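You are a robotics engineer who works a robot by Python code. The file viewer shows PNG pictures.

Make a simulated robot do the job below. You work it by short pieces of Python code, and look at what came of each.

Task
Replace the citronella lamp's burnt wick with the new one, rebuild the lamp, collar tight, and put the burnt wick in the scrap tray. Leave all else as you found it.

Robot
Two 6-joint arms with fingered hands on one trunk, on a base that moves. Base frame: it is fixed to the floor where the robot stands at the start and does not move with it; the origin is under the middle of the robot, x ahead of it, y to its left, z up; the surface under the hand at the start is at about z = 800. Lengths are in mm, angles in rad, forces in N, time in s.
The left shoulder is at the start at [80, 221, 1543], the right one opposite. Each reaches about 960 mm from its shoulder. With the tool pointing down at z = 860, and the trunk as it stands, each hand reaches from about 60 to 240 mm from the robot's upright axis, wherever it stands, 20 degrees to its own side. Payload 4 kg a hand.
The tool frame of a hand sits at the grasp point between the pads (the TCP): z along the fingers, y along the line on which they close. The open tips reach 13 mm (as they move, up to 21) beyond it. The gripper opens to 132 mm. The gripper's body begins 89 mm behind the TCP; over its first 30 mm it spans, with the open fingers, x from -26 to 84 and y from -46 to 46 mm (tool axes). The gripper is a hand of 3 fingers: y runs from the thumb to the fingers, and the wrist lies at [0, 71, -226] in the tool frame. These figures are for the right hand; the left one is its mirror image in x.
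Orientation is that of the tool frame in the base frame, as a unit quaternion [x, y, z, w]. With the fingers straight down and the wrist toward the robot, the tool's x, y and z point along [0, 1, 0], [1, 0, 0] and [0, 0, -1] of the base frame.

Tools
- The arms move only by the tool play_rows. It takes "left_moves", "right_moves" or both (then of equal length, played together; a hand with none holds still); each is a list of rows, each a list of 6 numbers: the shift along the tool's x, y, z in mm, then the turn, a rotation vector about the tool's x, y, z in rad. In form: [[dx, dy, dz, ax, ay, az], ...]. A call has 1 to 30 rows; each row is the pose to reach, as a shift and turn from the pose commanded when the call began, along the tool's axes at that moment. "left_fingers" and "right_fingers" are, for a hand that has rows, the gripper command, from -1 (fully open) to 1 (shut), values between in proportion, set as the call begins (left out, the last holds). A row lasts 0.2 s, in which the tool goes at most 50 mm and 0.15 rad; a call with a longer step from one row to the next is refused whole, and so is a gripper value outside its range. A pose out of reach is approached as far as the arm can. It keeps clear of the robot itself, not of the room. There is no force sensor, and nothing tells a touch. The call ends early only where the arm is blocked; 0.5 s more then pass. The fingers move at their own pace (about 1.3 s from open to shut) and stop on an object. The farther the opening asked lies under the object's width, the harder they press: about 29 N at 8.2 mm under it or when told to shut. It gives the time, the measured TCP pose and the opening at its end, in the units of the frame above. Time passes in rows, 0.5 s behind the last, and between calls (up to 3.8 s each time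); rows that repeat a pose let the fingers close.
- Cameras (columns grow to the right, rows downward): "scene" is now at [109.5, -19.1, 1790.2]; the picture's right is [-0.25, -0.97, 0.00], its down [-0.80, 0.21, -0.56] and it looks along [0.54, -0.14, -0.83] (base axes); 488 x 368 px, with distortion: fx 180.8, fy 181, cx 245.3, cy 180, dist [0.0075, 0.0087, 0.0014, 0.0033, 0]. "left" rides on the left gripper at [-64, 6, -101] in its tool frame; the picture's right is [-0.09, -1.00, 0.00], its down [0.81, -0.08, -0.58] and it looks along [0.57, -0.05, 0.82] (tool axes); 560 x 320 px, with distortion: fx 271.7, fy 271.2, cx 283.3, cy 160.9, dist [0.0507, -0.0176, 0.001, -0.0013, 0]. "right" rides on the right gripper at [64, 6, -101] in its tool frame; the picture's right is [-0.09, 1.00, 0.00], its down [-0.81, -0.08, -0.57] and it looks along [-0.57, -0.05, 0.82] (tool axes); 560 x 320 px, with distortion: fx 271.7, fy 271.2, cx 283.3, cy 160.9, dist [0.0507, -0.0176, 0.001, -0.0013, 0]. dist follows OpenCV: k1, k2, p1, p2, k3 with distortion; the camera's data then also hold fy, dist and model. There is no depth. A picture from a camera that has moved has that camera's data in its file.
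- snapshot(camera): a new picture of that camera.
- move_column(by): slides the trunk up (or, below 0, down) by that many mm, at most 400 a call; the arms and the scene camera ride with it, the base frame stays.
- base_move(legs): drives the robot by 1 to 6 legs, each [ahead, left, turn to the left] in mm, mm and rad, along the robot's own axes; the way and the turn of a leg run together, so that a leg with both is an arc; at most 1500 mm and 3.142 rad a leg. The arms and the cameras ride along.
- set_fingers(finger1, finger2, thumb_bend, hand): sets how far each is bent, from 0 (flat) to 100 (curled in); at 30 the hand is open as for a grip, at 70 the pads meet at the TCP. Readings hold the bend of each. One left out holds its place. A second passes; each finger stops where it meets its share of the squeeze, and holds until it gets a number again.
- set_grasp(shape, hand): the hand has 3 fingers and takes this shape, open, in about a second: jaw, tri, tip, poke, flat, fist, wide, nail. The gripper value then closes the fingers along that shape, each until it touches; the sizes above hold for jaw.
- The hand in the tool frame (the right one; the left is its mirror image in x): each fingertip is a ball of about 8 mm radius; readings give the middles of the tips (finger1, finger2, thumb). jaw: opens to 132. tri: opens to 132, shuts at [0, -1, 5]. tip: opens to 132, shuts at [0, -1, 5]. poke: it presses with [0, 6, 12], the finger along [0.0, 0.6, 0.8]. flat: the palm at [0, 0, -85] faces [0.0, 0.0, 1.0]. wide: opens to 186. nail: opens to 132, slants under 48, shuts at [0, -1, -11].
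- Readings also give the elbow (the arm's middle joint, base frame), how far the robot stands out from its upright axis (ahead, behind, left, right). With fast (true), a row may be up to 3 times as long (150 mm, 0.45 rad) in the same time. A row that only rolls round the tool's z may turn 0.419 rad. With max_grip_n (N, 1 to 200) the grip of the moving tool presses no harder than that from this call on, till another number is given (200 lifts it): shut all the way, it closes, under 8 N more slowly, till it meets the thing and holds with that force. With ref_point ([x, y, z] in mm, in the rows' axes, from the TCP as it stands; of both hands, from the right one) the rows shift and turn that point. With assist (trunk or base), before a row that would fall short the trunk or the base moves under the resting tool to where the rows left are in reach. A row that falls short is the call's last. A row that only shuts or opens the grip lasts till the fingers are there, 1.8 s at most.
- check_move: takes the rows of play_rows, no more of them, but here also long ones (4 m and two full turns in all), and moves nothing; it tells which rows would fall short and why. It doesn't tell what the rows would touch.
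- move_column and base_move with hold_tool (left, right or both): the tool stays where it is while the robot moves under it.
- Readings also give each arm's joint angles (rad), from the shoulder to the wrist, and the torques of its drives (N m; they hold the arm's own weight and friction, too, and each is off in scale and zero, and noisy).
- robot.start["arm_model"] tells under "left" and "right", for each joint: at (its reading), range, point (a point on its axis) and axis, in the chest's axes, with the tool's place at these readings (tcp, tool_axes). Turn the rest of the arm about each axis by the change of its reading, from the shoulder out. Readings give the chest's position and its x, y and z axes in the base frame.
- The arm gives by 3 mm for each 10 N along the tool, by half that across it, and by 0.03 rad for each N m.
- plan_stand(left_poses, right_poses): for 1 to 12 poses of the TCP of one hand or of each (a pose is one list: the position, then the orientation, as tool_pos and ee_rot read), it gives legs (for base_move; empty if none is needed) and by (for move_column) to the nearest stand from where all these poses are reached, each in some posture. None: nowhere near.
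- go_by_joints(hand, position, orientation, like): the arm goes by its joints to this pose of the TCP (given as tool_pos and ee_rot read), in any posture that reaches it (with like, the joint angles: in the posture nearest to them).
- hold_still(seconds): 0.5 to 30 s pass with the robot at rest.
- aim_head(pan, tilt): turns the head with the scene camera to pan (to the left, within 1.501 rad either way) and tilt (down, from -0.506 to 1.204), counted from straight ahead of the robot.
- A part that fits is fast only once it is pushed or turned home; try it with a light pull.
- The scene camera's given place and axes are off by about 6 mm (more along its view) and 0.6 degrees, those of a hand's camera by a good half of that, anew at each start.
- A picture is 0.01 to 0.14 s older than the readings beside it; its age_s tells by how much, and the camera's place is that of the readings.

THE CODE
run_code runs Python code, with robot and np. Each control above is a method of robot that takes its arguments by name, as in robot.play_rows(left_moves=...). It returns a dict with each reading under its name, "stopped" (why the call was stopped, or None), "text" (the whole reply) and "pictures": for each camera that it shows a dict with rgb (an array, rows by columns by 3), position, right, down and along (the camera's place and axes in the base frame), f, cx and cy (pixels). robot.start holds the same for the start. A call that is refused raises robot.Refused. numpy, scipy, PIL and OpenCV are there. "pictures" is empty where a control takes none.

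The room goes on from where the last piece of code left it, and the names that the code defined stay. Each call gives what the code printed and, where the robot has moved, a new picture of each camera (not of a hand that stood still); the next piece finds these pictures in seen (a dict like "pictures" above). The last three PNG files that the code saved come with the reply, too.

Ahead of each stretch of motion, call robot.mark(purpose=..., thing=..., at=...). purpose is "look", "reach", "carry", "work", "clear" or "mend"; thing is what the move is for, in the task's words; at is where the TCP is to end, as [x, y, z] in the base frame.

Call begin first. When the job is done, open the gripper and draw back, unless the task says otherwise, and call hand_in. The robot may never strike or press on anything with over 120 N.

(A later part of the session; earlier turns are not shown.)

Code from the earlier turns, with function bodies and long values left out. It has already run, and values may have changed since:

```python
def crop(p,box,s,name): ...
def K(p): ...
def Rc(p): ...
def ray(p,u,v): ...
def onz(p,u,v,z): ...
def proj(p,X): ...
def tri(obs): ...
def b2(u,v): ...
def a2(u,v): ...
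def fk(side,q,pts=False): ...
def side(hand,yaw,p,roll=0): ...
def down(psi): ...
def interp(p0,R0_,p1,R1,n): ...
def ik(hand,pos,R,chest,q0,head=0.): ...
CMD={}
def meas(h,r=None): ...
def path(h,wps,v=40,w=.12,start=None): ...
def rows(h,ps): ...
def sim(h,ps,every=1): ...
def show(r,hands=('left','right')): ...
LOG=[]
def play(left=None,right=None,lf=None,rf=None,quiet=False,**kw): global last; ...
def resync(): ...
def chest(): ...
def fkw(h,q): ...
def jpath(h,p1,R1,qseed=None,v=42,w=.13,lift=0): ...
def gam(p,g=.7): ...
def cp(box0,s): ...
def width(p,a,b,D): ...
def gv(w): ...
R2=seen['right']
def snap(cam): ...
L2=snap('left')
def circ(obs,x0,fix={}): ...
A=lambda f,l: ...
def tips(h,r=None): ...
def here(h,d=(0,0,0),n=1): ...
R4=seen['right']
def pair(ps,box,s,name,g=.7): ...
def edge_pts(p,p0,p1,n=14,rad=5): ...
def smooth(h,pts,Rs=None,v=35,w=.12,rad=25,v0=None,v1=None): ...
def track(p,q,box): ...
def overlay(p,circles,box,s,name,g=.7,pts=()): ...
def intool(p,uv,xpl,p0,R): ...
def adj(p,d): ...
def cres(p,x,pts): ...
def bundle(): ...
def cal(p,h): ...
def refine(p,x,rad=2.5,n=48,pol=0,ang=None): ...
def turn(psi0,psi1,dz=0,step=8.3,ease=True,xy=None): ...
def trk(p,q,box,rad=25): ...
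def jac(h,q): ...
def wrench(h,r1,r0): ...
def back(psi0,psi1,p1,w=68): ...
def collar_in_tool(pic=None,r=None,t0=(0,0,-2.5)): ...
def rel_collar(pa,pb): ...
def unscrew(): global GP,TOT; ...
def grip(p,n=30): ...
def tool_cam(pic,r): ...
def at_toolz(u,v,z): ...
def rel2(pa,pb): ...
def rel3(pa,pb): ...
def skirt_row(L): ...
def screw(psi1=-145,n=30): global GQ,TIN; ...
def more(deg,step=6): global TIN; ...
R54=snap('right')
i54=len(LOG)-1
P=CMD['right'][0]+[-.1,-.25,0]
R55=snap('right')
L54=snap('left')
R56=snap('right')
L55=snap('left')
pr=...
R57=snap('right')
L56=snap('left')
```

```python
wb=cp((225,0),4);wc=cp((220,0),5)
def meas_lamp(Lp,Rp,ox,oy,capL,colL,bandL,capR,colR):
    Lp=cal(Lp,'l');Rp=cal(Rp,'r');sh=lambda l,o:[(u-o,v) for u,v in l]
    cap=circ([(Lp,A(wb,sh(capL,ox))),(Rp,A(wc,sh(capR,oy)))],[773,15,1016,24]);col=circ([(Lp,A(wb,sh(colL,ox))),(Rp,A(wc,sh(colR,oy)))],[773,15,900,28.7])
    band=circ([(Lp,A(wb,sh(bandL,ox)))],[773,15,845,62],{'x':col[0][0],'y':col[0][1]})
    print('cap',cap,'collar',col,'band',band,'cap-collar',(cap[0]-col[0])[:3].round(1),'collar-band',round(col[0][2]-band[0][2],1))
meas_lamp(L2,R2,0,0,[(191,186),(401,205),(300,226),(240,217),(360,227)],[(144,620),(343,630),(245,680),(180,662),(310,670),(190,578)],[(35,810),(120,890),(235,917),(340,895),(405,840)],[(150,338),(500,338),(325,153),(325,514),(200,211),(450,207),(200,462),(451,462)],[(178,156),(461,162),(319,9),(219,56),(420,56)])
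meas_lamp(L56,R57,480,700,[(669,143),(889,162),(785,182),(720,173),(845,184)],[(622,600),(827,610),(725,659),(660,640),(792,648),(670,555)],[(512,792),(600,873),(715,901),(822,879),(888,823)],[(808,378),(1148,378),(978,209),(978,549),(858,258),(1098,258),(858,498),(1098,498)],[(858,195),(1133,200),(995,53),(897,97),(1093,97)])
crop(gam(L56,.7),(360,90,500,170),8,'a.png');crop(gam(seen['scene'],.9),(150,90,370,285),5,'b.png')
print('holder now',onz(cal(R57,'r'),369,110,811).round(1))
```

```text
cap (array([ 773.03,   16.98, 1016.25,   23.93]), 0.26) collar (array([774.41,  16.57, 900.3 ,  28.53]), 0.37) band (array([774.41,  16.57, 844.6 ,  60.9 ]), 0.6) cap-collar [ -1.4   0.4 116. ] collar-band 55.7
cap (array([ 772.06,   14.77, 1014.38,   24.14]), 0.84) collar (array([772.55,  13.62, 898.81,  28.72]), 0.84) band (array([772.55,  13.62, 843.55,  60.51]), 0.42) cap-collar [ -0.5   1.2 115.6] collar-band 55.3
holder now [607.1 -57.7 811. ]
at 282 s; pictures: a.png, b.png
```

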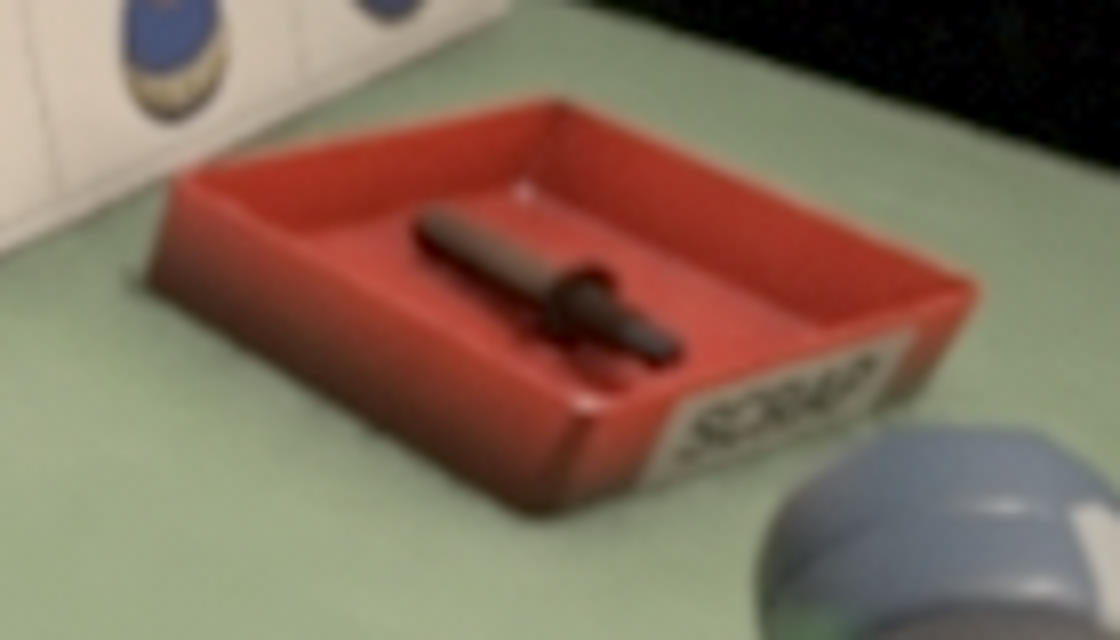

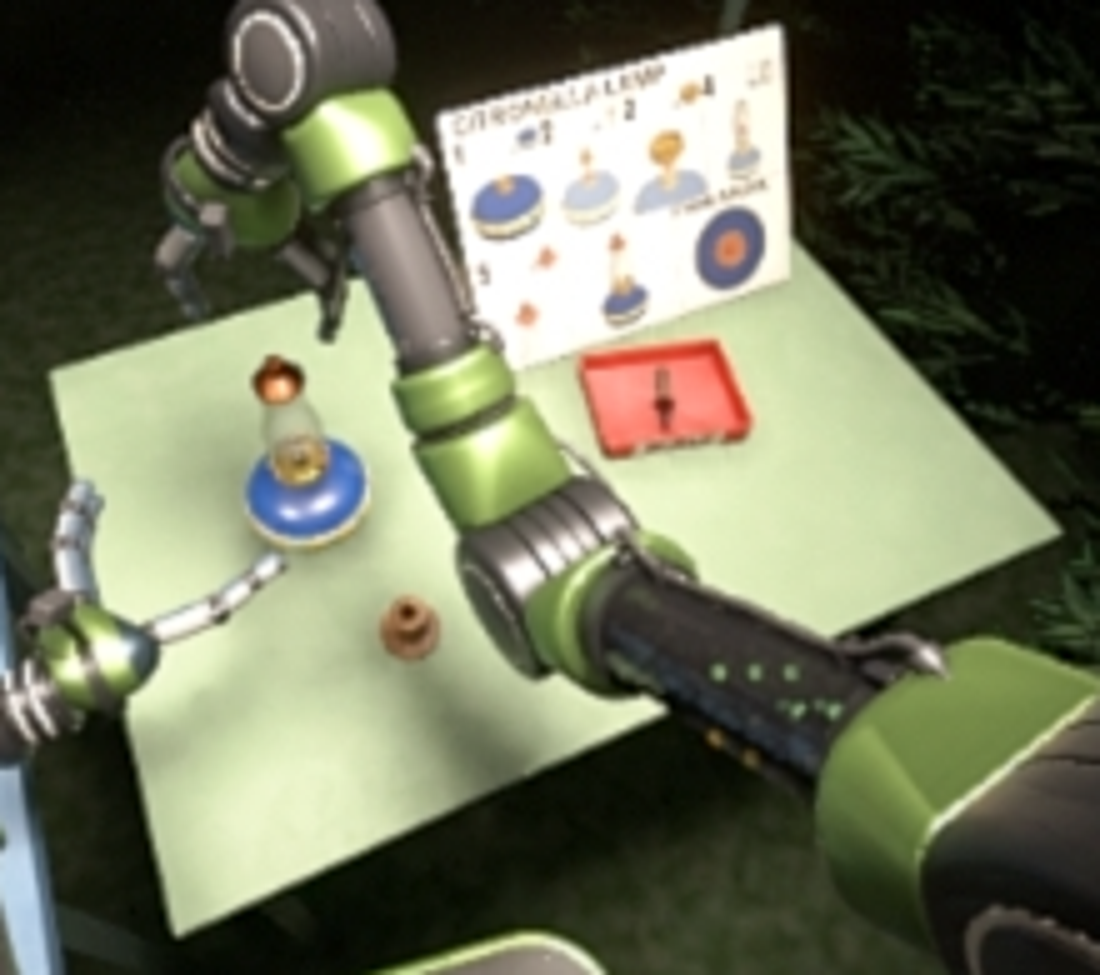

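```python
robot.mark(purpose='clear',thing='the lamp',at=[700,-150,1115])
pr=smooth('right',[[700,-150,1115]],Rs=(side('right',-20,65),0,1),v=32,v0=14,v1=10);sim('right',pr)
t=robot.check_move(right_moves=rows('right',pr))['text'];print(t)
if t.startswith('every'): r=play(right=pr,rf=-1)
L57=snap('left');crop(gam(L57,.7),(180,0,520,320),3,'a.png');print(trk(L56,L57,(260,5,330,180),8))
```

```text
right 8 rows err 0.0 maxstep 0.12 end [-0.09  0.33  0.    2.26  0.48 -1.87  2.17] 
   min [-0.29  0.33  0.    1.67  0.48 -1.88  2.17] max [-0.09  0.67  0.    2.26  0.54 -1.82  2.48]
every row is in reach
right fingertips at the last pose, as now bent (base frame): [[694.0, -204.0, 1116.0], [673.0, -197.0, 1106.0], [720.0, -100.0, 1112.0]]
t 283.9 stopped None
right [ 700.5 -151.1 1114.7] dp [ 0.5 -1.1 -0.3] dr [ 0.007 -0.004 -0.01 ] w 132.2 bend [29.0, 29.0, 28.0] 
  q [-0.098, 0.318, 0.0, 2.269, 0.475, -1.857, 2.178] tq [0.39, 12.61, -1.14, 4.88, 0.23, 0.43, -0.06]
(array([-0.24, -0.04], dtype=float32), 0.95)
at 284 s; pictures: scene, right, a.png
```

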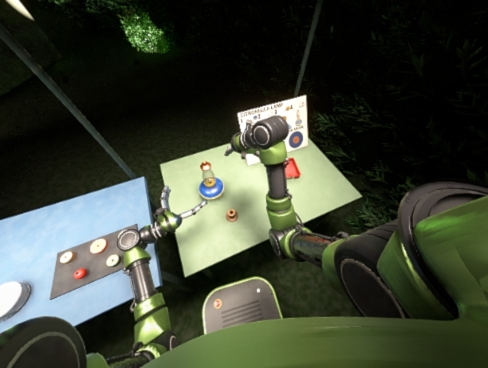

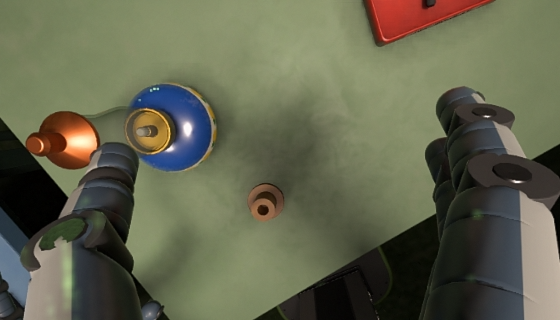

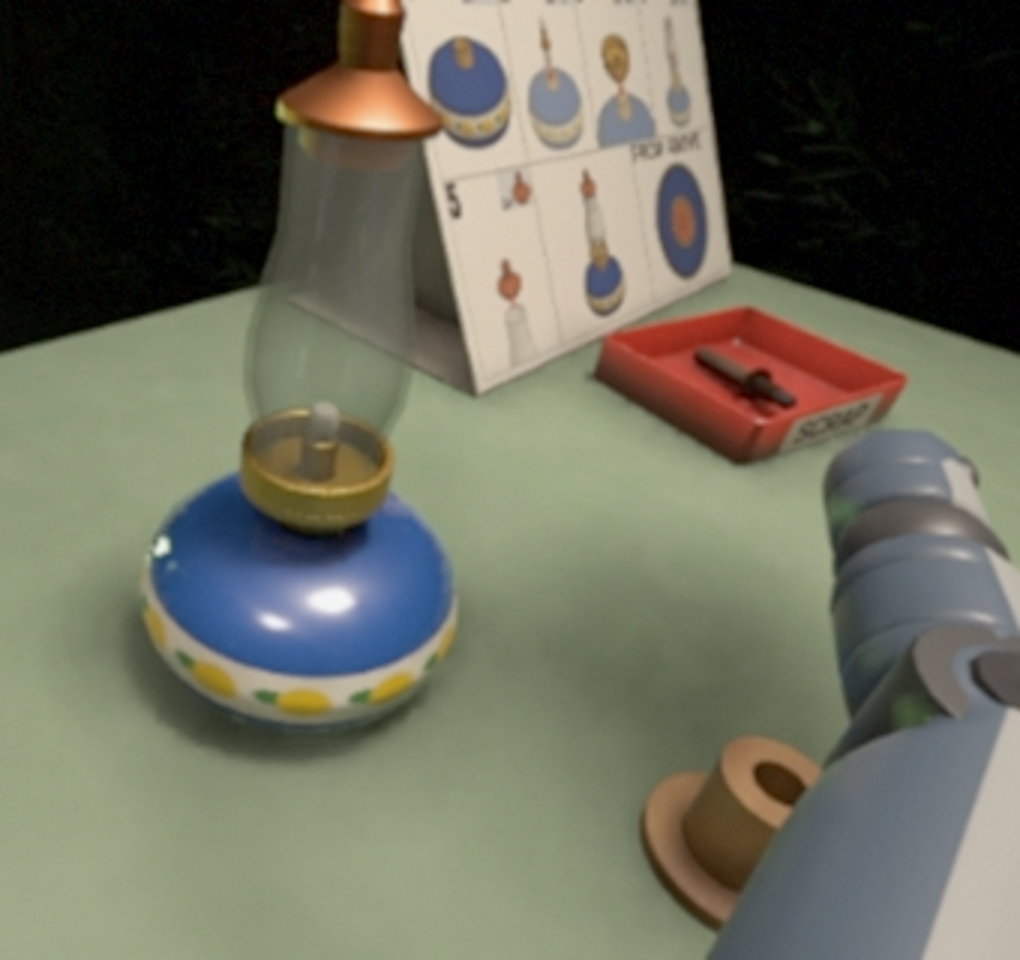

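Request:
hand_in()

```text
Handed in.
```

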